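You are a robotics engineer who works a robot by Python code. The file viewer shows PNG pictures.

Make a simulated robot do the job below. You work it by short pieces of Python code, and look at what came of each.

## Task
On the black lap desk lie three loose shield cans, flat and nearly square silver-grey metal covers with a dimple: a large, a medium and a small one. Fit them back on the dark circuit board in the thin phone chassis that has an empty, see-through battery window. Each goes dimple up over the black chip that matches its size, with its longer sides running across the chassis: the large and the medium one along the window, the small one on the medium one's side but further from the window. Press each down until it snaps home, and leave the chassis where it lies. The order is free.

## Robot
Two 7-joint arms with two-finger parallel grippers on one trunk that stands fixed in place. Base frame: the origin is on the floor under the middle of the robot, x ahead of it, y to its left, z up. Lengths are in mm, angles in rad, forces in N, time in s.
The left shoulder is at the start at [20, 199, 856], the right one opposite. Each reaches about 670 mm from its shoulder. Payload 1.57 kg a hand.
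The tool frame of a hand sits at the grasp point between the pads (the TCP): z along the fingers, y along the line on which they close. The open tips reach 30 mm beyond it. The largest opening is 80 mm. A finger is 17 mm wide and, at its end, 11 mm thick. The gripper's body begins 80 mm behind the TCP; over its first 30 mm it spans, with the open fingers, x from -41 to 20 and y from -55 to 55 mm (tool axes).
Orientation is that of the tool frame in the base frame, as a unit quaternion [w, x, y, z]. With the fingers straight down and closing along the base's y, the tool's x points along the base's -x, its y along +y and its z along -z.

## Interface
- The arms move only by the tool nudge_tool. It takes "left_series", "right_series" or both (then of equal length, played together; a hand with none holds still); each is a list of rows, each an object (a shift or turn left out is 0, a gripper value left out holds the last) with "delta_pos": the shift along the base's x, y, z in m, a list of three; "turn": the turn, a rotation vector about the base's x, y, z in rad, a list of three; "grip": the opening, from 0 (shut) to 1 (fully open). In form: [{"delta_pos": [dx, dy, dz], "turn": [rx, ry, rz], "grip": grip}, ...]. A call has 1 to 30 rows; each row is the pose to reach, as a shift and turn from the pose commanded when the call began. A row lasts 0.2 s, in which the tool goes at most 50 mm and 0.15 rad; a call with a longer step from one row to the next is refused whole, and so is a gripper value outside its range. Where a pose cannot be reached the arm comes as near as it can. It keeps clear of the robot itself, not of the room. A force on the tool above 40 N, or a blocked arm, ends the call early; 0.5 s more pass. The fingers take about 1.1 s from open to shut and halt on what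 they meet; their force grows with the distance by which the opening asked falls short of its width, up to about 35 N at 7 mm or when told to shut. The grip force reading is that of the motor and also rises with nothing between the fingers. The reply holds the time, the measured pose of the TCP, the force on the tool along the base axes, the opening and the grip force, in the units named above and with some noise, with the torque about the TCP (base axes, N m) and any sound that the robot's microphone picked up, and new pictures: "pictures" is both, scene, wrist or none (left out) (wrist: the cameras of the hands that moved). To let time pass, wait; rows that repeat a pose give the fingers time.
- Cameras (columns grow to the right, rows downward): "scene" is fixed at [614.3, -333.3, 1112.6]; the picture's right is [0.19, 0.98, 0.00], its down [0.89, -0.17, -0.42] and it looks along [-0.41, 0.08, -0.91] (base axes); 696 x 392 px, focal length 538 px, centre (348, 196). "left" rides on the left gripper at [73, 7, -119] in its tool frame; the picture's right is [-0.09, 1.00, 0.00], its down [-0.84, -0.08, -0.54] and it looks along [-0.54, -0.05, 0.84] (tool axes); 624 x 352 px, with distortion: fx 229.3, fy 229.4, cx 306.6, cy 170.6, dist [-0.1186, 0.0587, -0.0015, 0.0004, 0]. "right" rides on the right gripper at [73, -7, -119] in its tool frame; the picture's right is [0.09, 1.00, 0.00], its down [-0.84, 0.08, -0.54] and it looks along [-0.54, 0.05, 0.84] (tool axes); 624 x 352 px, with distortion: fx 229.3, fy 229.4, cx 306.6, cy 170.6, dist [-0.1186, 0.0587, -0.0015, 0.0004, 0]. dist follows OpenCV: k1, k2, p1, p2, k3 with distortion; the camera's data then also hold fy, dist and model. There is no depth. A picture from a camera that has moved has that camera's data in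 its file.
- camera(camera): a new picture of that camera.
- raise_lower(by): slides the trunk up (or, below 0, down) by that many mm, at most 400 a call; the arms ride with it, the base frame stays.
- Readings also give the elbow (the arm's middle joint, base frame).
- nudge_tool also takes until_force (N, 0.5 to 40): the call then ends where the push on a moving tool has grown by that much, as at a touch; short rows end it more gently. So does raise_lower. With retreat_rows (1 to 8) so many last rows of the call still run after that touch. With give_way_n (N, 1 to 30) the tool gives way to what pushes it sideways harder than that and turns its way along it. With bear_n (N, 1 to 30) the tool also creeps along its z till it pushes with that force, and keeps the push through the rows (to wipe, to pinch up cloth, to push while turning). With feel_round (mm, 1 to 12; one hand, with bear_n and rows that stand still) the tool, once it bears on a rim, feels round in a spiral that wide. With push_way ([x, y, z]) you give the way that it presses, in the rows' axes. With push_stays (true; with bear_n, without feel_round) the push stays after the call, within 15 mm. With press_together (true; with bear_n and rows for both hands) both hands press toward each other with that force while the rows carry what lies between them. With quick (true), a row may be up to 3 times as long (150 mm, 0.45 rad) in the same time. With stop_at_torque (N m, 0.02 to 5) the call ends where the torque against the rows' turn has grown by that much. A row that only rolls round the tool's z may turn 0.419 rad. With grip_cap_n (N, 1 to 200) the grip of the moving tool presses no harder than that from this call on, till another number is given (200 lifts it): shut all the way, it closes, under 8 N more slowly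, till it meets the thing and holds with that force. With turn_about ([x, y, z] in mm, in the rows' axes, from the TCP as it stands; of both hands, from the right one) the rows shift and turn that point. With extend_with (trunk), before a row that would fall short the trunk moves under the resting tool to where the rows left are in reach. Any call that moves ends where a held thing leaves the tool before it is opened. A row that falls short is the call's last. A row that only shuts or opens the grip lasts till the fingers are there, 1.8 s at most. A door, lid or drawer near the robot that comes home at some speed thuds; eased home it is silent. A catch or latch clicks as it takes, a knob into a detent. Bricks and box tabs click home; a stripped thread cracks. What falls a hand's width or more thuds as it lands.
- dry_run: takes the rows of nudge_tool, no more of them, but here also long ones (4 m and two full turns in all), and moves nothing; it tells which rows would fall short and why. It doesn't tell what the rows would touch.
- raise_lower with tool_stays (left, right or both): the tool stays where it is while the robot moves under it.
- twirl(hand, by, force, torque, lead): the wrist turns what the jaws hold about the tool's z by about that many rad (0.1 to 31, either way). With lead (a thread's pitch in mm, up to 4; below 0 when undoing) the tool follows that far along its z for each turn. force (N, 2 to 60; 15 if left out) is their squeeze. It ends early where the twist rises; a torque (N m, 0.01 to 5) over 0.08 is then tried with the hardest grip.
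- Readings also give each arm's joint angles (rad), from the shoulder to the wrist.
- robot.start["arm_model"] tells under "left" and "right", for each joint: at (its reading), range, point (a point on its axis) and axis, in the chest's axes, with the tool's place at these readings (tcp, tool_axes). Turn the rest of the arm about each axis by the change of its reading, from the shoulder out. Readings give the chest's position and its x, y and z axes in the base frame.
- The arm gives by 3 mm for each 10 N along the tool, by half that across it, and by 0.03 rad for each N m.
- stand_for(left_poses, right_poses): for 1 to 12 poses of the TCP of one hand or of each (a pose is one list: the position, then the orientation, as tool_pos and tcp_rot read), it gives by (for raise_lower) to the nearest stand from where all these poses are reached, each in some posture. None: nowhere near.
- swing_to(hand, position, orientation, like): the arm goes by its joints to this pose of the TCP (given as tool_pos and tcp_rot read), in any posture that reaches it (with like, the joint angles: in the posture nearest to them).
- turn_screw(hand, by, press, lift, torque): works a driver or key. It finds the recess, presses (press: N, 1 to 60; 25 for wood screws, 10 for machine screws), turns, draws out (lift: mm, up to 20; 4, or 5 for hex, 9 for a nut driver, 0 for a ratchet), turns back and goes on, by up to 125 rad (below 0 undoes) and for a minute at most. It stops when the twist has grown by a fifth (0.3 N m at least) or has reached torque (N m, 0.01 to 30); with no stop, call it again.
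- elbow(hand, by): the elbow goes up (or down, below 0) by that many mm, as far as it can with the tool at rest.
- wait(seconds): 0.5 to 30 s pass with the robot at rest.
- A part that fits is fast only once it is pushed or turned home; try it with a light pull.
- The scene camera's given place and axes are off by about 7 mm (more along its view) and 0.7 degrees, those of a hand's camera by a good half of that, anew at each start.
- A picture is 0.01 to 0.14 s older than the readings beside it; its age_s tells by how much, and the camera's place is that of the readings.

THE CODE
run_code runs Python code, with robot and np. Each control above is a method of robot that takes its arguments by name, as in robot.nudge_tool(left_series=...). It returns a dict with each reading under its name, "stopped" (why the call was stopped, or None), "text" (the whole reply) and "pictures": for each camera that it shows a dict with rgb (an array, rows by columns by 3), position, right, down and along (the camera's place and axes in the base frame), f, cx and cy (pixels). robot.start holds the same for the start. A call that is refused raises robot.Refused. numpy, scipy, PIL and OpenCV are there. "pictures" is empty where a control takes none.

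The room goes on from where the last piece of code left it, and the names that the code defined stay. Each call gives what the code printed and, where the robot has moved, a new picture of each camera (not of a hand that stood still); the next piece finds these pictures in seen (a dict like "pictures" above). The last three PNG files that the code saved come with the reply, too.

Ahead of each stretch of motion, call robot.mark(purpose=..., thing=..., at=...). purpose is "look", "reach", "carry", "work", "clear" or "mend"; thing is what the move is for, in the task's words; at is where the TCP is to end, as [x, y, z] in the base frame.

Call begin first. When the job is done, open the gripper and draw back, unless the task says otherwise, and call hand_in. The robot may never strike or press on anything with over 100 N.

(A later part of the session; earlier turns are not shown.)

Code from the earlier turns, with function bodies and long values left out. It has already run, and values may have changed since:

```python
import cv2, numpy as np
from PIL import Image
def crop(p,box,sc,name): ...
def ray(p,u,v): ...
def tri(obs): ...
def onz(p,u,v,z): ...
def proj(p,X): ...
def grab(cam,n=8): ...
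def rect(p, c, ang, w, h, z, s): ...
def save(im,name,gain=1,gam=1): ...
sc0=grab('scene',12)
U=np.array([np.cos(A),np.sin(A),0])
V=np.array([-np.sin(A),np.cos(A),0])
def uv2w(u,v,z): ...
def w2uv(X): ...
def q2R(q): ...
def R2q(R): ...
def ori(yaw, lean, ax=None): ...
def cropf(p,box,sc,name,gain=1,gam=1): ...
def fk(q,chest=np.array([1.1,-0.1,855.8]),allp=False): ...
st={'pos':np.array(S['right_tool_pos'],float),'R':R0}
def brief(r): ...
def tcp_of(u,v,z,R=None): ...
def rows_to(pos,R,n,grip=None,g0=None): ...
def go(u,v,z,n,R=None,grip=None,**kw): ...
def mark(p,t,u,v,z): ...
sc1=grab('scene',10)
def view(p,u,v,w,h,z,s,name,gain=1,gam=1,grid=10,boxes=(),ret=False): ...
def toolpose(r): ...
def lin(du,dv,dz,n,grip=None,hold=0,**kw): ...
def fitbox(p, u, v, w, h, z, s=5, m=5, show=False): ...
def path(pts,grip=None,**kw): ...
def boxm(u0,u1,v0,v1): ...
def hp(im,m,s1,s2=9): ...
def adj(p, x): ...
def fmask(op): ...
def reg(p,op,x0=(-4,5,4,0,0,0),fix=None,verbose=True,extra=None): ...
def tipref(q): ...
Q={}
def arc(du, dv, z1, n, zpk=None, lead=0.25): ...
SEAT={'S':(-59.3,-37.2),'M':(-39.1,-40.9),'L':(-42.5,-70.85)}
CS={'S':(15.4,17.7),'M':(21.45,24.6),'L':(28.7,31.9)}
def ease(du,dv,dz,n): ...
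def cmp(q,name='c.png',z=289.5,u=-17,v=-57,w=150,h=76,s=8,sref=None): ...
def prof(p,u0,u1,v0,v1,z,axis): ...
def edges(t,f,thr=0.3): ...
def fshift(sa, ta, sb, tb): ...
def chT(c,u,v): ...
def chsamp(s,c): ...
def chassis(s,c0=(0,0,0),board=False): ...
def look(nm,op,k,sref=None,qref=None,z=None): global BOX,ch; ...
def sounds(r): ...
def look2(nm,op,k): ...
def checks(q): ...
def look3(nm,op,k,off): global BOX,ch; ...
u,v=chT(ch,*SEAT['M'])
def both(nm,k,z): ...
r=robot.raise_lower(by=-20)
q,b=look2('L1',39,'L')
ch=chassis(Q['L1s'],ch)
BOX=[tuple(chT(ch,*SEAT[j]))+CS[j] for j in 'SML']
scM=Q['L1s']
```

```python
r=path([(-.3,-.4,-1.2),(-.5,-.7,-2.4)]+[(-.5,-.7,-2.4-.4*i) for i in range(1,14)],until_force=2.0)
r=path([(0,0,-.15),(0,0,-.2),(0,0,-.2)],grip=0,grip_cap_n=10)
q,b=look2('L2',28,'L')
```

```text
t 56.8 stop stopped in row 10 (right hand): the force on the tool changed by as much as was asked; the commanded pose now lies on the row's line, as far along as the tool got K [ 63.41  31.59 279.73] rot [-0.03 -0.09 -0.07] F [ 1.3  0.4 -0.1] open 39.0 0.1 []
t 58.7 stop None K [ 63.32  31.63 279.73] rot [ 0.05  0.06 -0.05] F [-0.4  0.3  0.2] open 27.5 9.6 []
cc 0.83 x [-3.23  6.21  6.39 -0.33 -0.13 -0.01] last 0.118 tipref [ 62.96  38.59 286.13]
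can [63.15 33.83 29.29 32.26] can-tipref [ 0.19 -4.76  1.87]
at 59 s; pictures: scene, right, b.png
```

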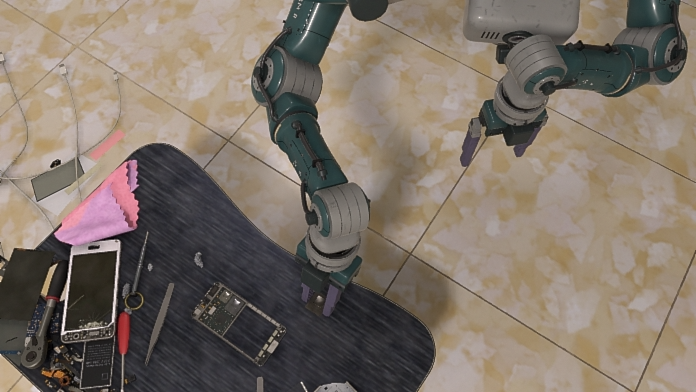

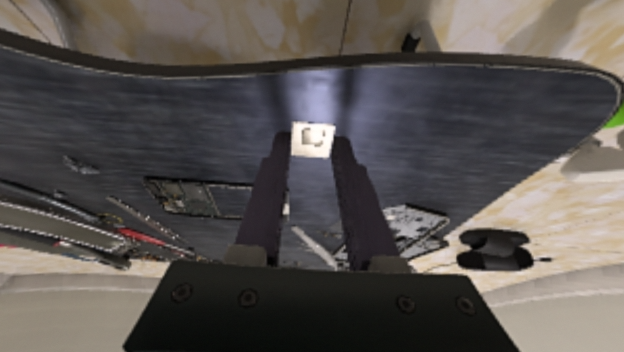

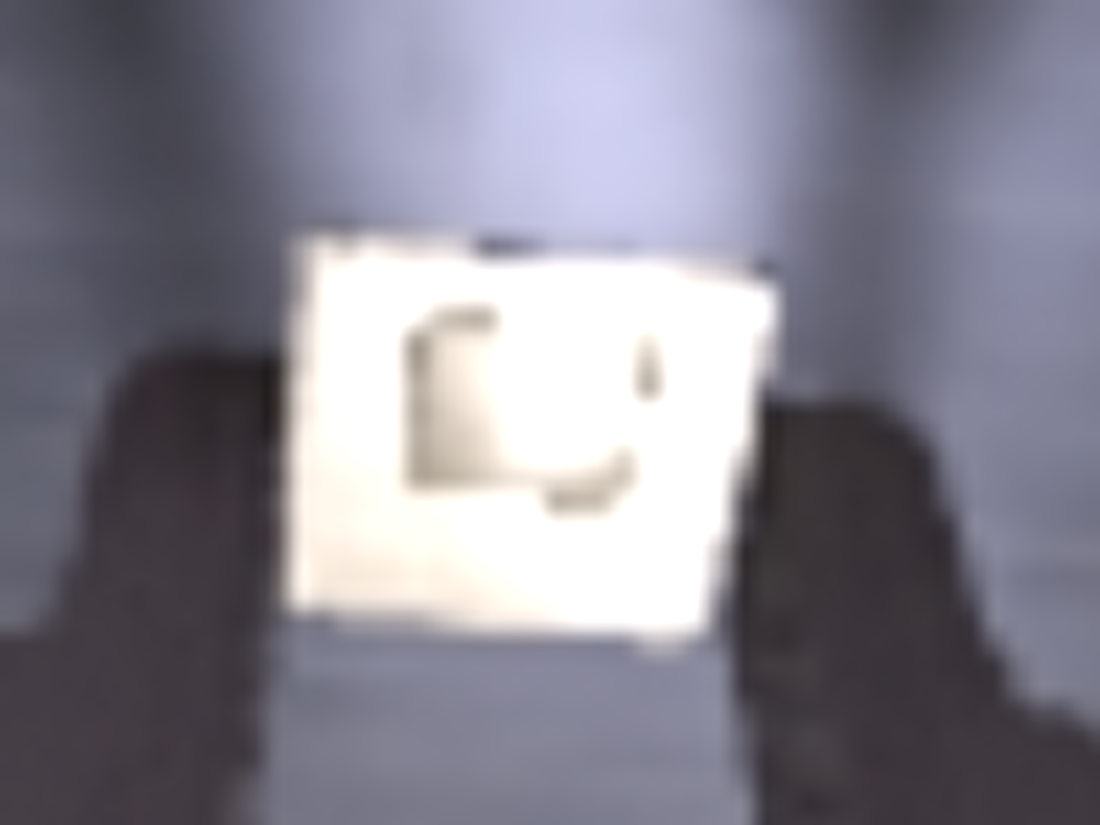

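```python
OFFL=np.array([0.19,-4.76,1.9])
pts=arc(-109,-104.8,8.0,13,zpk=18)
rows=[{'delta_pos':list(map(float,(a*U+b*V+np.array([0,0,c]))/1000)),'turn':[0,0,0.005*(i+1)/13]} for i,(a,b,c) in enumerate(pts)]
t=robot.dry_run(right_series=rows)['text'];print(t)
def checks(q):
    for nm,p in (('scene',scM),('hand',q)):
        print(nm,'S u',edges(*prof(p,-74,-27,-46,-41,290.3,'u'),.3),'M v',edges(*prof(p,-51,-48,-58,-22,290.3,'v'),.3))
        print('   left',edges(*prof(p,-93,-72,-48,-34,289.2,'u'),.4),'rail',edges(*prof(p,-22,5,-35,-18,289.2,'v')))
if 'every row' in t:
    mark('carry','large shield can',-44,-72,284)
    r=robot.nudge_tool(right_series=rows);brief(r)
    q=look3('L3',28,'L',OFFL)
```

```text
every row is in reach
t 61.8 stop None K [-45.8  -73.58 287.43] rot [-0.06  0.36  0.48] F [ 1.  -0.4  1. ] open 27.5 9.4 []
cc 0.65 x [-5.76  5.38  5.78 -0.11 -0.11 -0.02] last 0.014 tipref [-47.96 -67.89 293.4 ]
cc 0.64 x [-5.45  5.37  5.82 -0.11  0.1   0.  ] last 0.001 tipref [-47.66 -67.89 293.42]
chassis [-2.88 -0.82  0.4 ] cc 0.87 {'S': array([-62.3 , -38.12]), 'M': array([-42.08, -41.68]), 'L': array([-45.27, -71.65])}
can - seat [-2.2 -1. ] box [ 0.24 -4.65 29.27 32.24]
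scene S u [(-73.19, '+'), (-71.56, '-'), (-69.44, '+'), (-54.56, '-'), (-52.31, '+'), (-31.19, '-'), (-29.06, '+'), (-27.44, '-')] M v [(-26.19, '+'), (-28.19, '-'), (-29.81, '+'), (-54.31, '-')]
   left [(-90.31, '+'), (-88.19, '-'), (-78.19, '+'), (-75.69, '-')] rail [(-25.56, '+'), (-30.44, '-')]
hand S u [(-69.31, '+'), (-54.56, '-'), (-52.31, '+'), (-46.69, '-'), (-42.94, '+'), (-36.06, '+'), (-31.56, '-'), (-30.06, '+'), (-28.56, '-')] M v [(-23.44, '-'), (-24.94, '+'), (-27.44, '-'), (-29.19, '+'), (-54.06, '-')]
   left [(-89.94, '+'), (-87.81, '-'), (-78.69, '+'), (-75.94, '-')] rail [(-23.31, '-'), (-25.44, '+'), (-30.06, '-')]
at 62 s; pictures: scene, right, a.png
```

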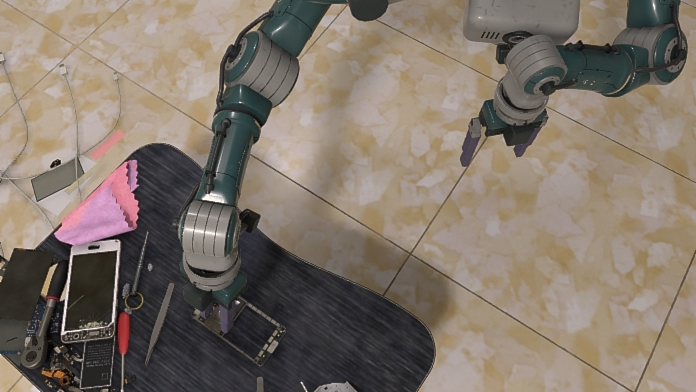

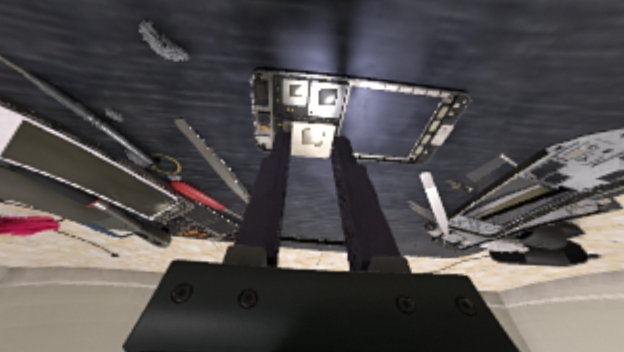

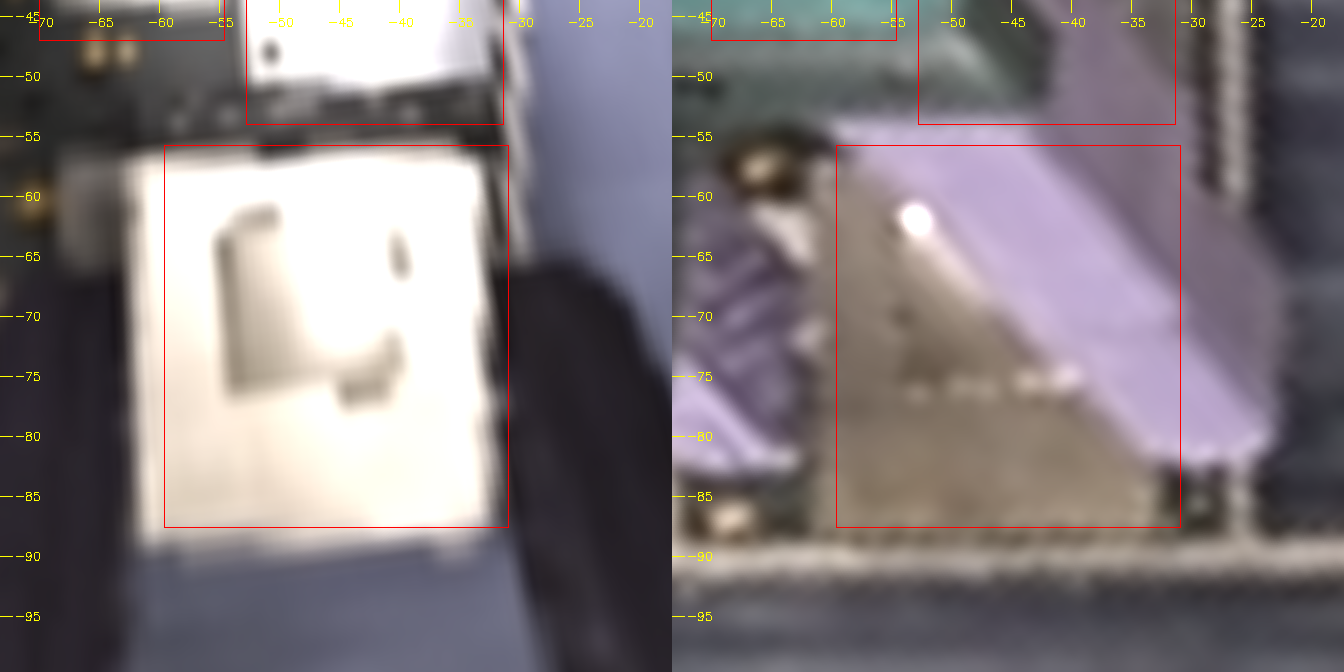

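```python
def yawfit(p,u,v,w,h,z,sides='lrtb',vr=None,ur=None):
    out={}
    for sd in sides:
        ts=np.arange(*(vr or (-h/2+2,h/2-2)),1.0) if sd in 'lr' else np.arange(*(ur or (-w/2+2,w/2-2)),1.0);es=[]
        for t in ts:
            if sd in 'lr':
                c=u+(w/2 if sd=='r' else -w/2);x,f=prof(p,c-2,c+2,v+t-.5,v+t+.5,z,'u');d=np.gradient(f)*(1 if sd=='l' else -1)
            else:
                c=v+(h/2 if sd=='t' else -h/2);x,f=prof(p,u+t-.5,u+t+.5,c-2,c+2,z,'v');d=np.gradient(f)*(1 if sd=='t' else -1)
            d=np.clip(d,0,None)**2;es.append((x*d).sum()/(d.sum()+1e-9))
        k=np.polyfit(ts,es,1);out[sd]=(round(float(np.degrees(k[0])*(-1 if sd in 'lr' else 1)),2),round(float(k[1]),2))
    return out
print('L start scene',yawfit(sc1,63.64,33.67,28.8,32,288))
print('L1 hand',yawfit(Q['L1'],63.57,33.84,29,32.2,288))
print('L2 hand',yawfit(Q['L2'],63.15,33.84,29,32.2,288))
print('L3 hand',yawfit(Q['L3'],-47.42,-72.55,29,32.2,295.3))
print('L3 scene',yawfit(Q['L3s'],-47.2,-72.55,28.8,32.2,295.3,'l',vr=(-14,15)))
print('L2 scene',yawfit(Q['L2s'],63.15,33.8,28.8,32.2,288,'lb'))
print('M in L3',yawfit(Q['L3'],-42.08,-41.68,21.4,24.6,290.3),'S',yawfit(Q['L3'],-62.3,-38.1,15.4,17.7,290.3))
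cmp(Q['L3'],sref=scM)
```

```text
L start scene {'l': (0.08, 49.26), 'r': (0.38, 78.01), 't': (0.12, 49.71), 'b': (0.35, 17.63)}
L1 hand {'l': (1.6, 49.08), 'r': (-0.98, 78.09), 't': (1.06, 49.98), 'b': (0.5, 17.78)}
L2 hand {'l': (-0.22, 48.54), 'r': (0.87, 77.83), 't': (1.01, 49.82), 'b': (-0.38, 17.68)}
L3 hand {'l': (0.44, -62.02), 'r': (1.8, -32.75), 't': (2.35, -56.5), 'b': (0.48, -88.76)}
L3 scene {'l': (2.09, -61.71)}
L2 scene {'l': (-1.28, 49.3), 'b': (0.78, 17.55)}
M in L3 {'l': (0.17, -52.62), 'r': (0.04, -31.65), 't': (-1.19, -29.46), 'b': (0.36, -54.31)} S {'l': (1.05, -69.53), 'r': (-1.07, -54.31), 't': (2.69, -29.91), 'b': (1.26, -47.44)}
at 62 s; pictures: c.png
```

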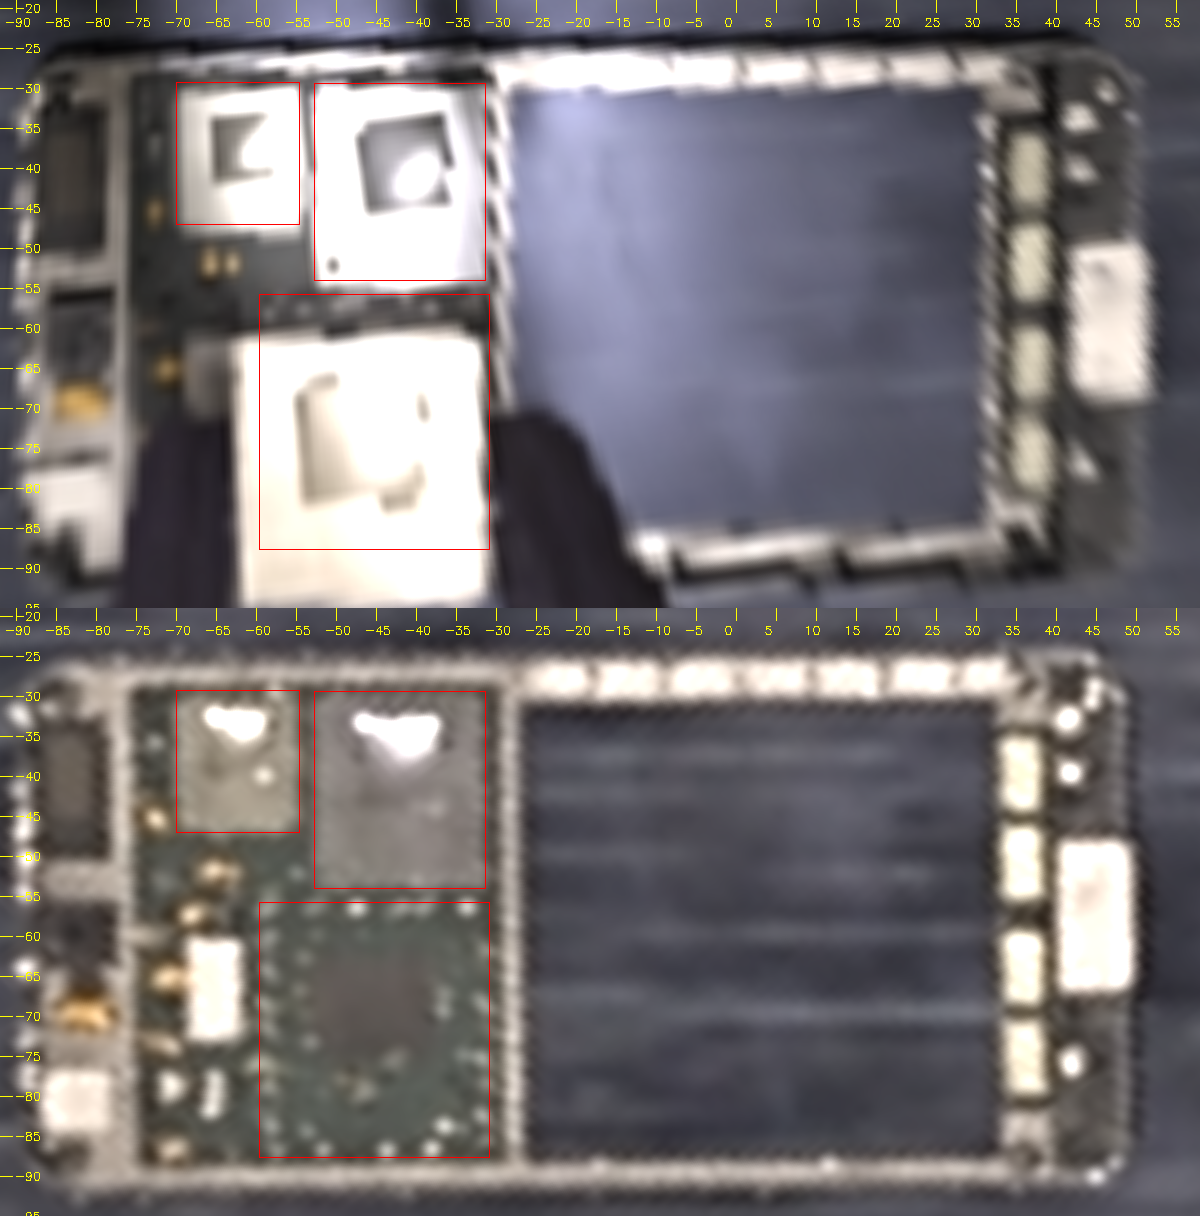

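```python
rows=[{'delta_pos':list(map(float,(a*U+b*V+np.array([0,0,c]))/1000)),'turn':[0,0,-0.005*a/1.7]} for a,b,c in ease(1.7,0.8,-1.0,3)]
r=robot.nudge_tool(right_series=rows);brief(r)
q=look3('L4',28,'L',OFFL)
```

```text
t 62.8 stop None K [-42.33 -71.88 286.83] rot [-0.19  0.35  0.01] F [-0.9 -0.1 -0.7] open 27.5 10.3 []
cc 0.64 x [-5.57  5.42  6.   -0.12 -0.15 -0.03] last 0.016 tipref [-45.11 -67.7  292.85]
cc 0.62 x [-5.2   5.41  6.02 -0.12  0.1   0.  ] last 0.001 tipref [-44.74 -67.71 292.85]
chassis [-2.88 -0.84  0.41] cc 0.87 {'S': array([-62.3 , -38.14]), 'M': array([-42.08, -41.7 ]), 'L': array([-45.26, -71.67])}
can - seat [ 0.71 -0.8 ] box [ 0.34 -4.69 29.58 32.26]
scene S u [(-73.19, '+'), (-71.56, '-'), (-69.44, '+'), (-54.56, '-'), (-52.31, '+'), (-31.19, '-'), (-29.06, '+'), (-27.44, '-')] M v [(-26.19, '+'), (-28.19, '-'), (-29.81, '+'), (-54.31, '-')]
   left [(-90.31, '+'), (-88.19, '-'), (-78.19, '+'), (-75.69, '-')] rail [(-25.56, '+'), (-30.44, '-')]
hand S u [(-54.19, '-'), (-52.69, '+'), (-46.19, '-'), (-42.44, '+'), (-37.19, '-'), (-35.56, '+'), (-31.19, '-'), (-29.69, '+'), (-28.31, '-')] M v [(-23.44, '-'), (-24.81, '+'), (-27.31, '-'), (-29.69, '+'), (-53.81, '-')]
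   left [(-90.06, '+'), (-87.56, '-'), (-78.06, '+'), (-75.44, '-')] rail [(-23.31, '-'), (-25.44, '+'), (-29.94, '-')]
at 63 s; pictures: scene, a.png
```

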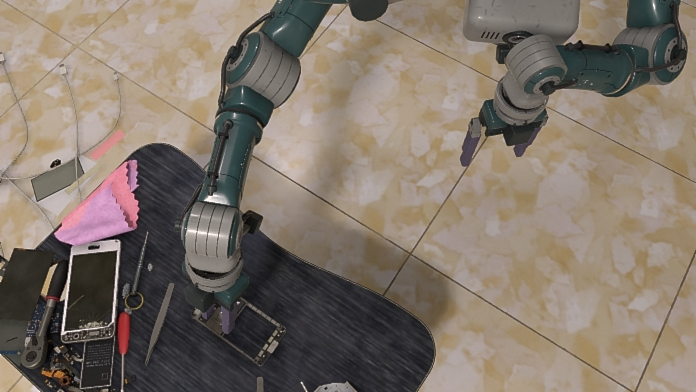

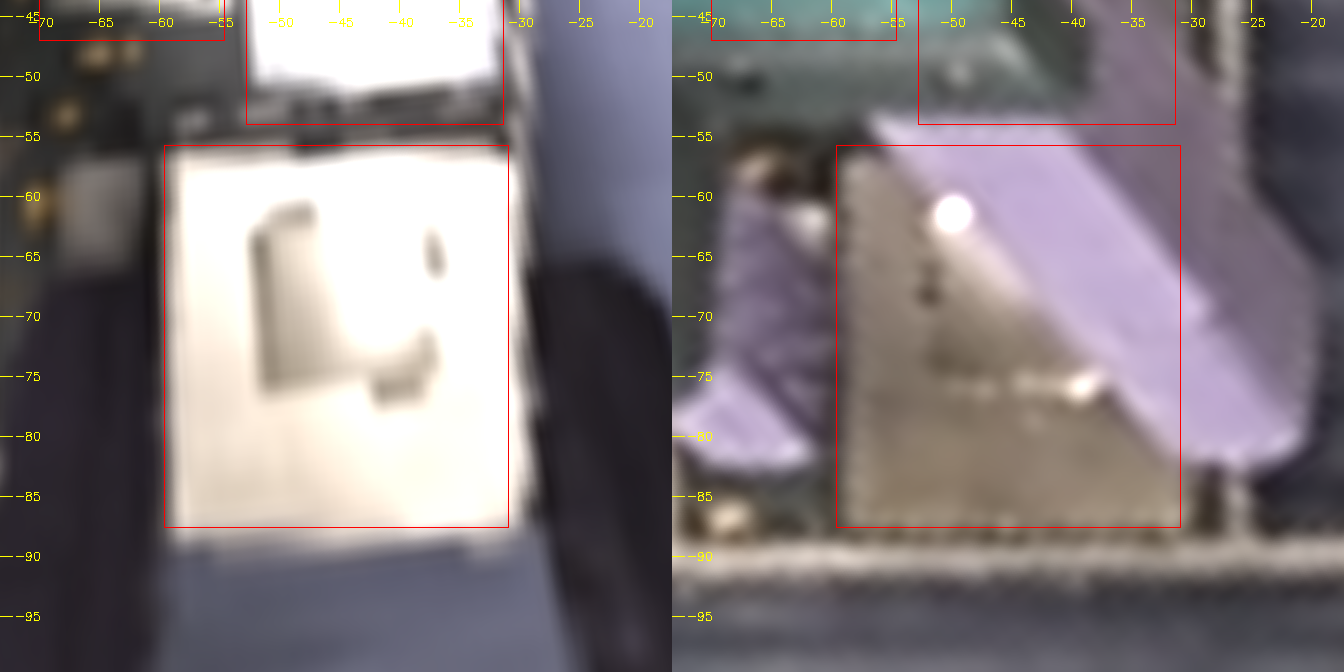

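```python
r=path([(-.2,.5,-.1),(-.35,.9,-.4),(-.35,.9,-1.0),(-.35,.9,-1.6),(-.35,.9,-1.9)])
q=look3('L5',28,'L',OFFL)
```

```text
t 63.9 stop None K [-44.02 -71.6  285.53] rot [0.06 0.33 0.01] F [ 0.  -0.4 -0.5] open 27.5 11.0 []
cc 0.64 x [-4.79  5.85  7.5  -0.16 -0.17  0.07] last 0.041 tipref [-46.06 -66.72 290.91]
cc 0.63 x [-4.42  5.91  7.62 -0.16  0.1   0.  ] last 0.003 tipref [-45.71 -66.66 291.02]
chassis [-2.87 -0.81  0.39] cc 0.87 {'S': array([-62.29, -38.1 ]), 'M': array([-42.07, -41.67]), 'L': array([-45.27, -71.64])}
can - seat [-0.25  0.22] box [ 0.19 -4.67 29.23 31.82]
scene S u [(-73.19, '+'), (-71.56, '-'), (-69.44, '+'), (-54.56, '-'), (-52.31, '+'), (-31.19, '-'), (-29.06, '+'), (-27.44, '-')] M v [(-26.19, '+'), (-28.19, '-'), (-29.81, '+'), (-54.31, '-')]
   left [(-90.31, '+'), (-88.19, '-'), (-78.19, '+'), (-75.69, '-')] rail [(-25.56, '+'), (-30.44, '-')]
hand S u [(-69.56, '+'), (-54.69, '-'), (-52.19, '+'), (-46.94, '-'), (-42.56, '+'), (-35.94, '+'), (-31.19, '-'), (-29.69, '+'), (-28.31, '-')] M v [(-22.94, '-'), (-25.06, '+'), (-27.56, '-'), (-29.06, '+'), (-54.56, '-'), (-57.56, '+')]
   left [(-90.19, '+'), (-88.19, '-'), (-78.69, '+'), (-76.06, '-')] rail [(-23.31, '-'), (-25.56, '+'), (-30.06, '-')]
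at 64 s; pictures: scene, a.png
```

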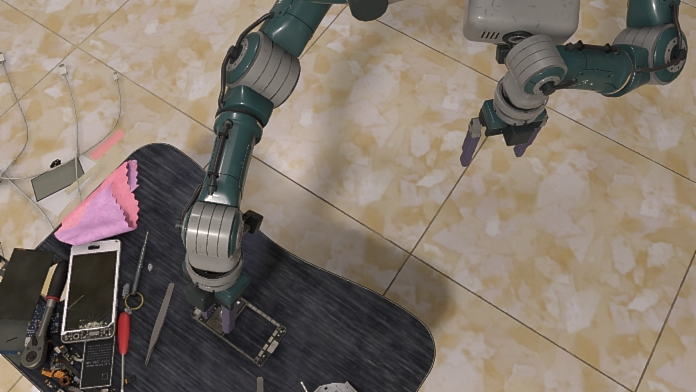

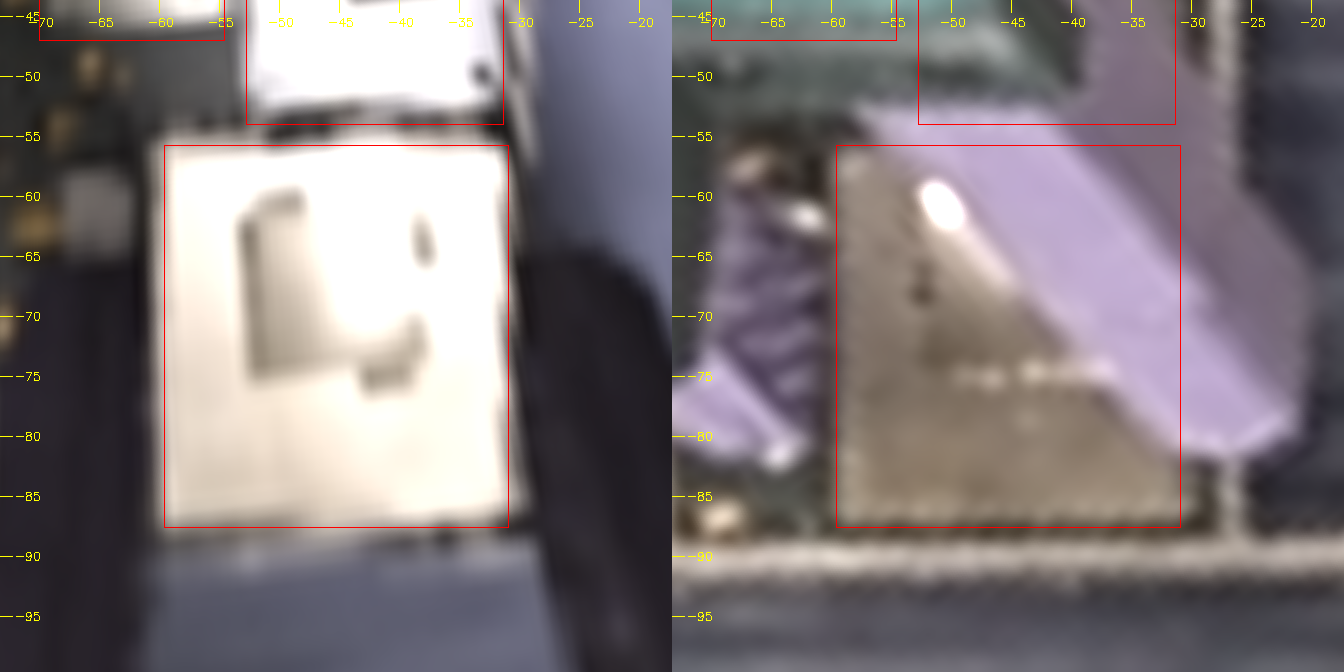

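```python
r=path([(0,0,-.4),(0,0,-.7),(0,0,-.7),(0,0,-.7),(0,0,-.7),(0,0,1.5),(.2,-2.2,3.3),(.3,-4.2,3.6)],grip=[None,None,32,32,32,32,32,32])
print(sounds(r))
q=look3('L6',32,'L',OFFL)
u,v=chT(ch,*SEAT['L'])
for z in (290.5,291.5,292.5): print(z,(fitbox(q,u,v,*CS['L'],z,m=2.5)-[u,v,0,0]).round(2))
both('L6','L',291.3)
```

```text
t 66.1 stop None K [-43.31 -74.43 286.53] rot [0.06 0.33 0.01] F [-0.1  0.8  0.3] open 31.7 0.0 []
[]
cc 0.65 x [-5.47  4.53  6.24 -0.18  0.06 -0.11] last 0.046 tipref [-44.77 -69.84 293.47]
cc 0.65 x [-5.32  4.48  6.21 -0.18  0.1   0.  ] last 0.001 tipref [-44.63 -69.88 293.44]
chassis [-2.9  -0.83  0.42] cc 0.85 {'S': array([-62.33, -38.13]), 'M': array([-42.11, -41.69]), 'L': array([-45.29, -71.66])}
can - seat [ 0.85 -2.98] box [  0.75 -13.98  30.75  29.55]
scene S u [(-73.19, '+'), (-71.56, '-'), (-69.44, '+'), (-54.56, '-'), (-52.31, '+'), (-31.19, '-'), (-29.06, '+'), (-27.44, '-')] M v [(-26.19, '+'), (-28.19, '-'), (-29.81, '+'), (-54.31, '-')]
   left [(-90.31, '+'), (-88.19, '-'), (-78.19, '+'), (-75.69, '-')] rail [(-25.56, '+'), (-30.44, '-')]
hand S u [(-69.94, '+'), (-54.31, '-'), (-52.69, '+'), (-46.94, '-'), (-42.56, '+'), (-35.69, '+'), (-31.06, '-'), (-28.31, '-')] M v [(-23.56, '-'), (-24.81, '+'), (-27.31, '-'), (-29.69, '+'), (-54.69, '-'), (-56.31, '+')]
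   left [(-89.81, '+'), (-88.31, '-'), (-78.44, '+'), (-76.19, '-')] rail [(-23.31, '-'), (-25.44, '+'), (-30.06, '-')]
290.5 [ 0.09 -0.82 28.95 31.85]
291.5 [4.000e-02 2.000e-02 2.876e+01 3.159e+01]
292.5 [-1.000e-02  8.600e-01  2.858e+01  3.133e+01]
at 66 s; pictures: scene, right, a.png
```

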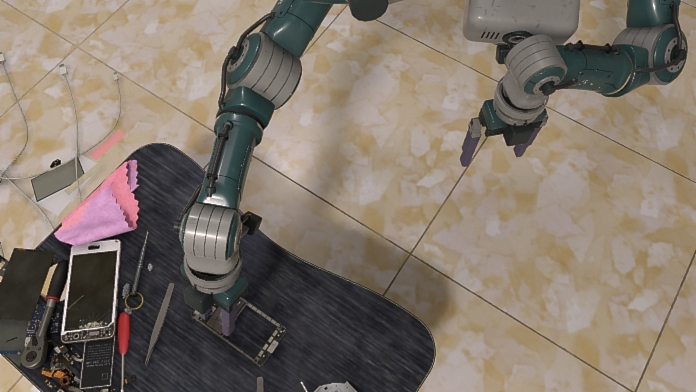

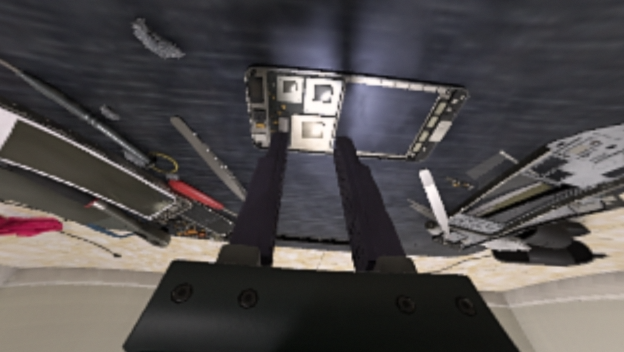

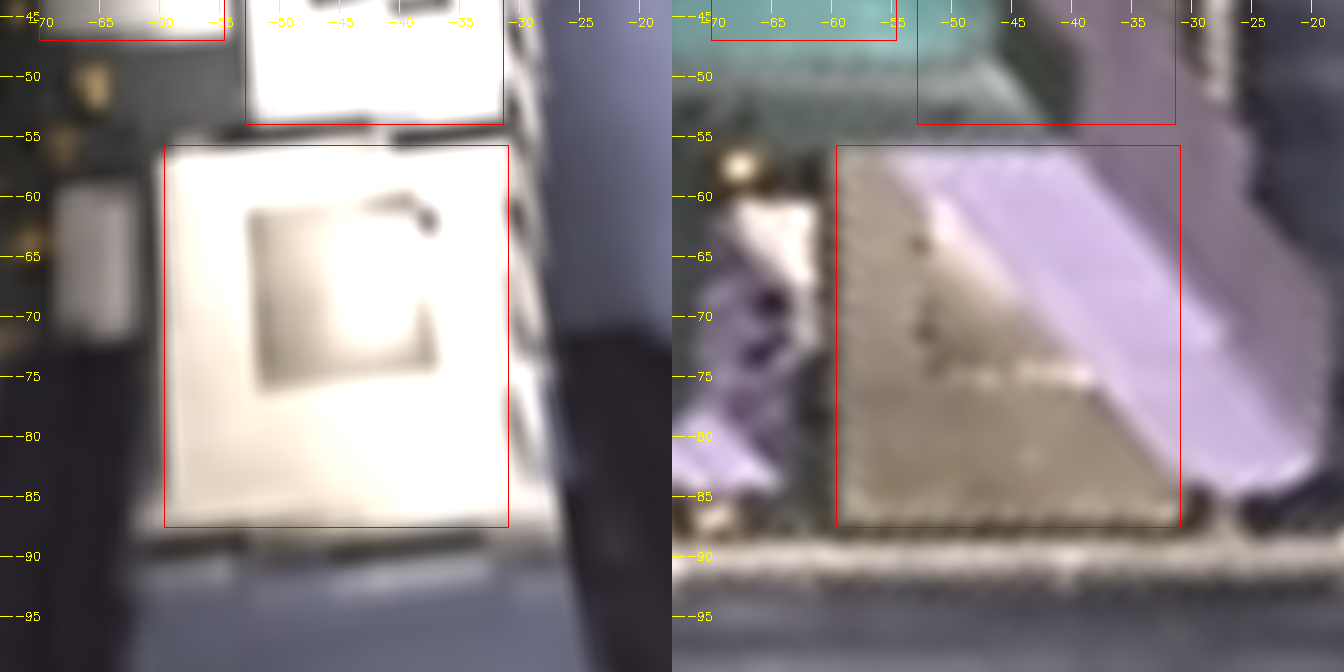

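```python
mark('work','large shield can',-43.7,-76,284)
r=path(ease(-0.2,-1.0,0.2,3),grip=0)
r=path([(0,-0.04*0.6*i,-0.6*i) for i in range(1,25)],until_force=17)
print(sounds(r))
q=look3('L7',0,'L',np.array([.14,0,0.7]))
```

```text
t 69.0 stop None K [-43.02 -75.39 289.33] rot [-0.    0.18  0.04] F [-0.3 -0.   0.1] open 0.0 12.2 []
t 73.8 stop stopped in row 21 (right hand): the force on the tool changed by as much as was asked; the commanded pose now lies on the row's line, as far along as the tool got K [-43.3  -77.22 283.43] rot [-0.    0.18  0.04] F [1.3 0.4 2.6] open 0.0 12.1 []
['heard: snap', "stopped in row 21 (right hand): the force on the tool changed by as much as was asked; the commanded pose now lies on the row's line, as far along as the tool got"]
cc 0.72 x [-5.8   5.31  6.55 -0.21  0.09 -0.06] last 0.031 tipref [-45.3  -71.96 289.58]
cc 0.72 x [-5.75  5.28  6.54 -0.21  0.1   0.  ] last 0.0 tipref [-45.25 -71.99 289.56]
chassis [-3.07 -1.33  0.55] cc 0.84 {'S': array([-62.53, -38.67]), 'M': array([-42.3 , -42.18]), 'L': array([-45.41, -72.16])}
can - seat [0.31 0.17] box [ 5.67 -0.82 13.77 33.14]
scene S u [(-73.19, '+'), (-71.56, '-'), (-69.44, '+'), (-54.56, '-'), (-52.31, '+'), (-31.19, '-'), (-29.06, '+'), (-27.44, '-')] M v [(-26.19, '+'), (-28.19, '-'), (-29.81, '+'), (-54.31, '-')]
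   left [(-90.31, '+'), (-88.19, '-'), (-78.19, '+'), (-75.69, '-')] rail [(-25.56, '+'), (-30.44, '-')]
hand S u [(-70.06, '+'), (-41.06, '+'), (-37.19, '-'), (-35.56, '+'), (-28.19, '-')] M v [(-23.69, '-'), (-26.06, '+'), (-27.44, '-'), (-29.69, '+'), (-53.94, '-'), (-57.06, '+')]
   left [(-90.06, '+'), (-88.06, '-'), (-78.69, '+'), (-76.31, '-')] rail [(-23.69, '-'), (-25.81, '+'), (-30.44, '-')]
at 74 s; pictures: scene, right, a.png
```

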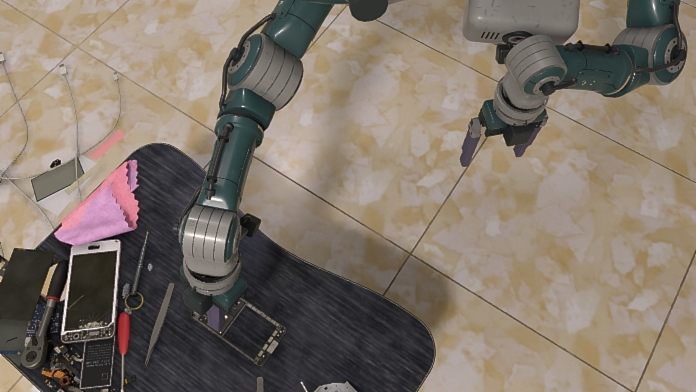

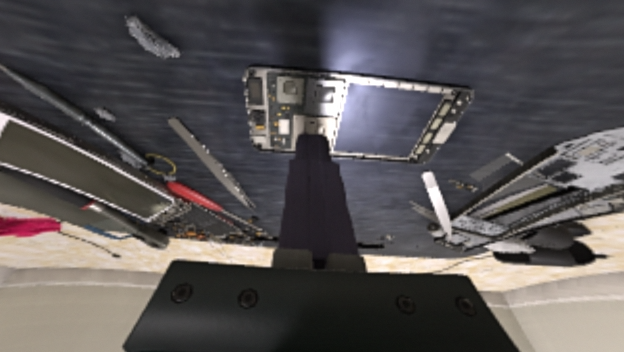

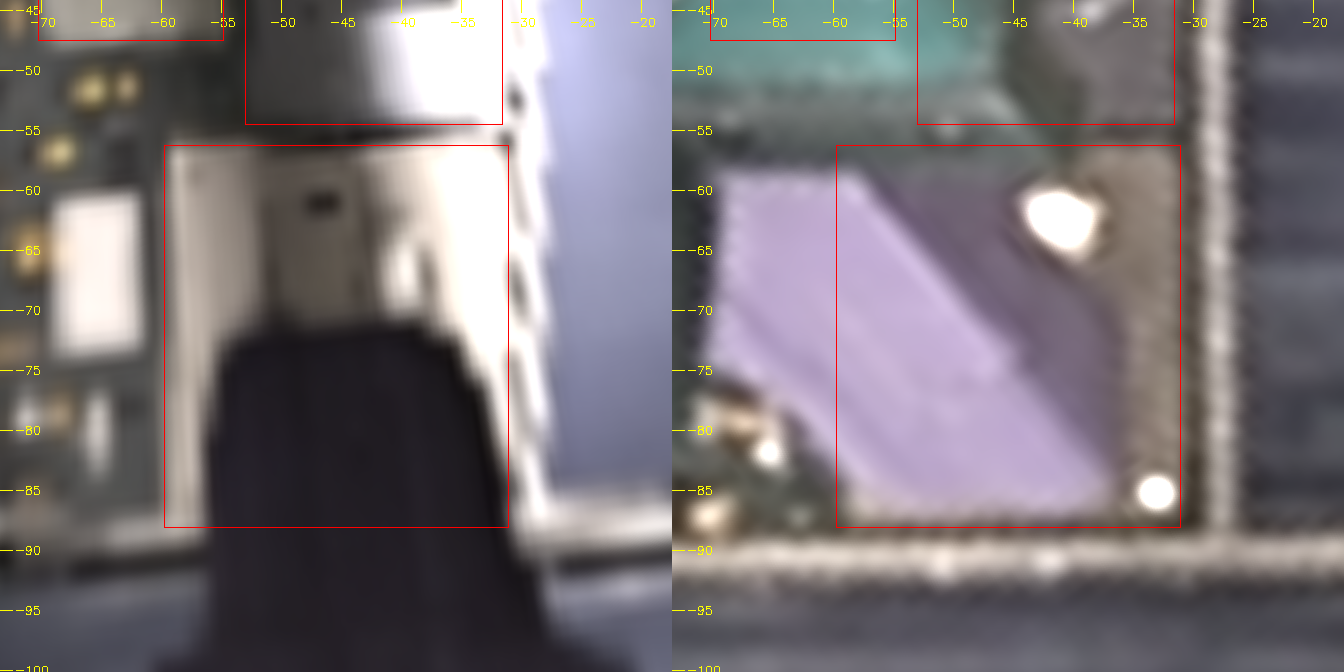

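```python
mark('clear','phone chassis with the three shield cans',-43,33,393)
pts=[(0,110*(0.5-0.5*np.cos(np.pi*max(0,(i/9-0.2)/0.8))),110*(0.5-0.5*np.cos(np.pi*i/9))) for i in range(1,10)]
r=path(pts,grip=[None,None]+[80]*7)
print(sounds(r))
sE=grab('scene',12)
ch=chassis(sE,ch);BOX=[tuple(chT(ch,*SEAT[j]))+CS[j] for j in 'SML']
view(sE,-50,-57,90,80,290.2,10,'a.png',1.9,grid=5,boxes=BOX)
save(np.hstack([cv2.resize(s['rgb'][130:,:450],None,fx=1.6,fy=1.6) for s in (sc0,sE)]),'b.png',1.3)
```

```text
t 76.0 stop None K [-43.25  36.08 390.03] rot [0.04 0.08 0.05] F [ 0.3  0.1 -0.3] open 80.0 0.1 []
[]
chassis [-3.07 -1.15  0.46] cc 0.98 {'S': array([-62.51, -38.47]), 'M': array([-42.29, -42.01]), 'L': array([-45.45, -71.98])}
at 76 s; pictures: scene, right, a.png, b.png
```

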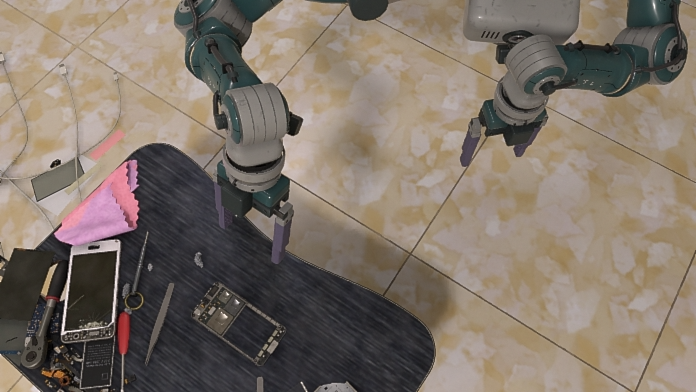

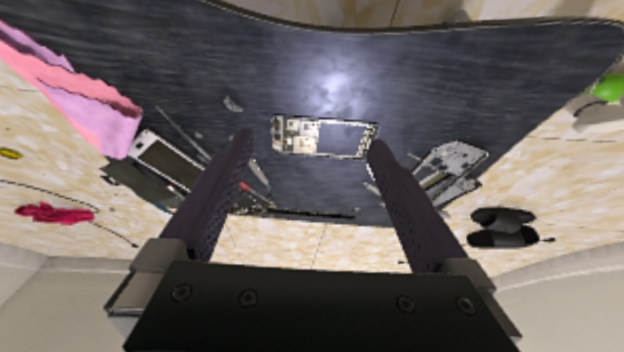

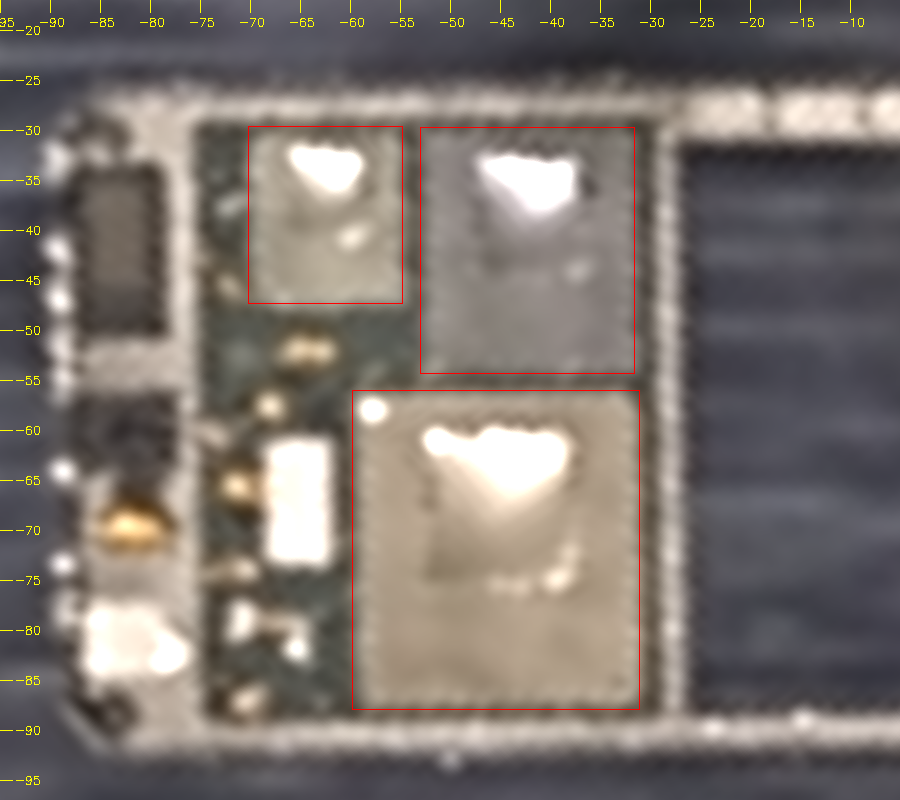

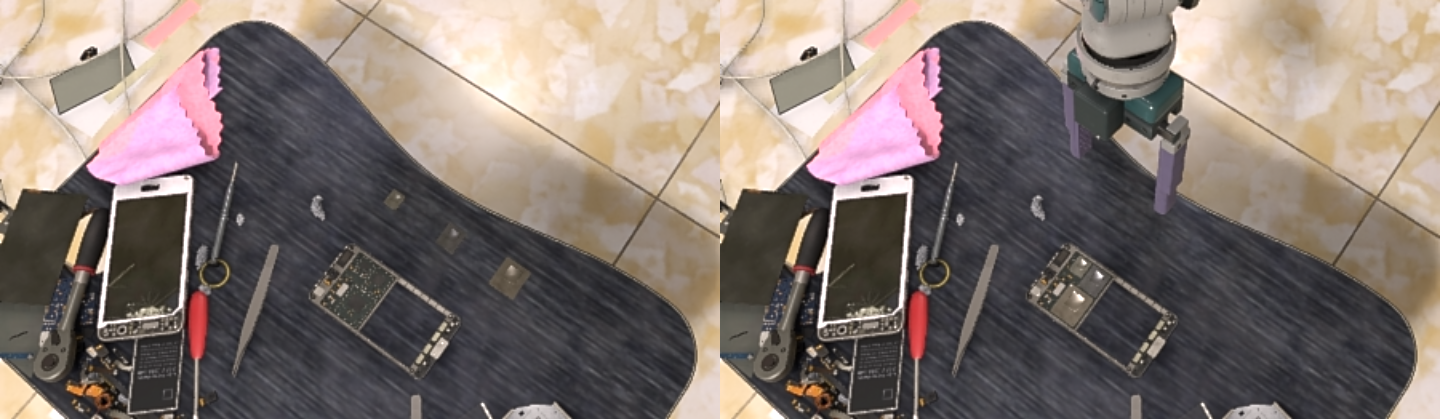

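Request:
hand_in()

```text
Handed in.
```

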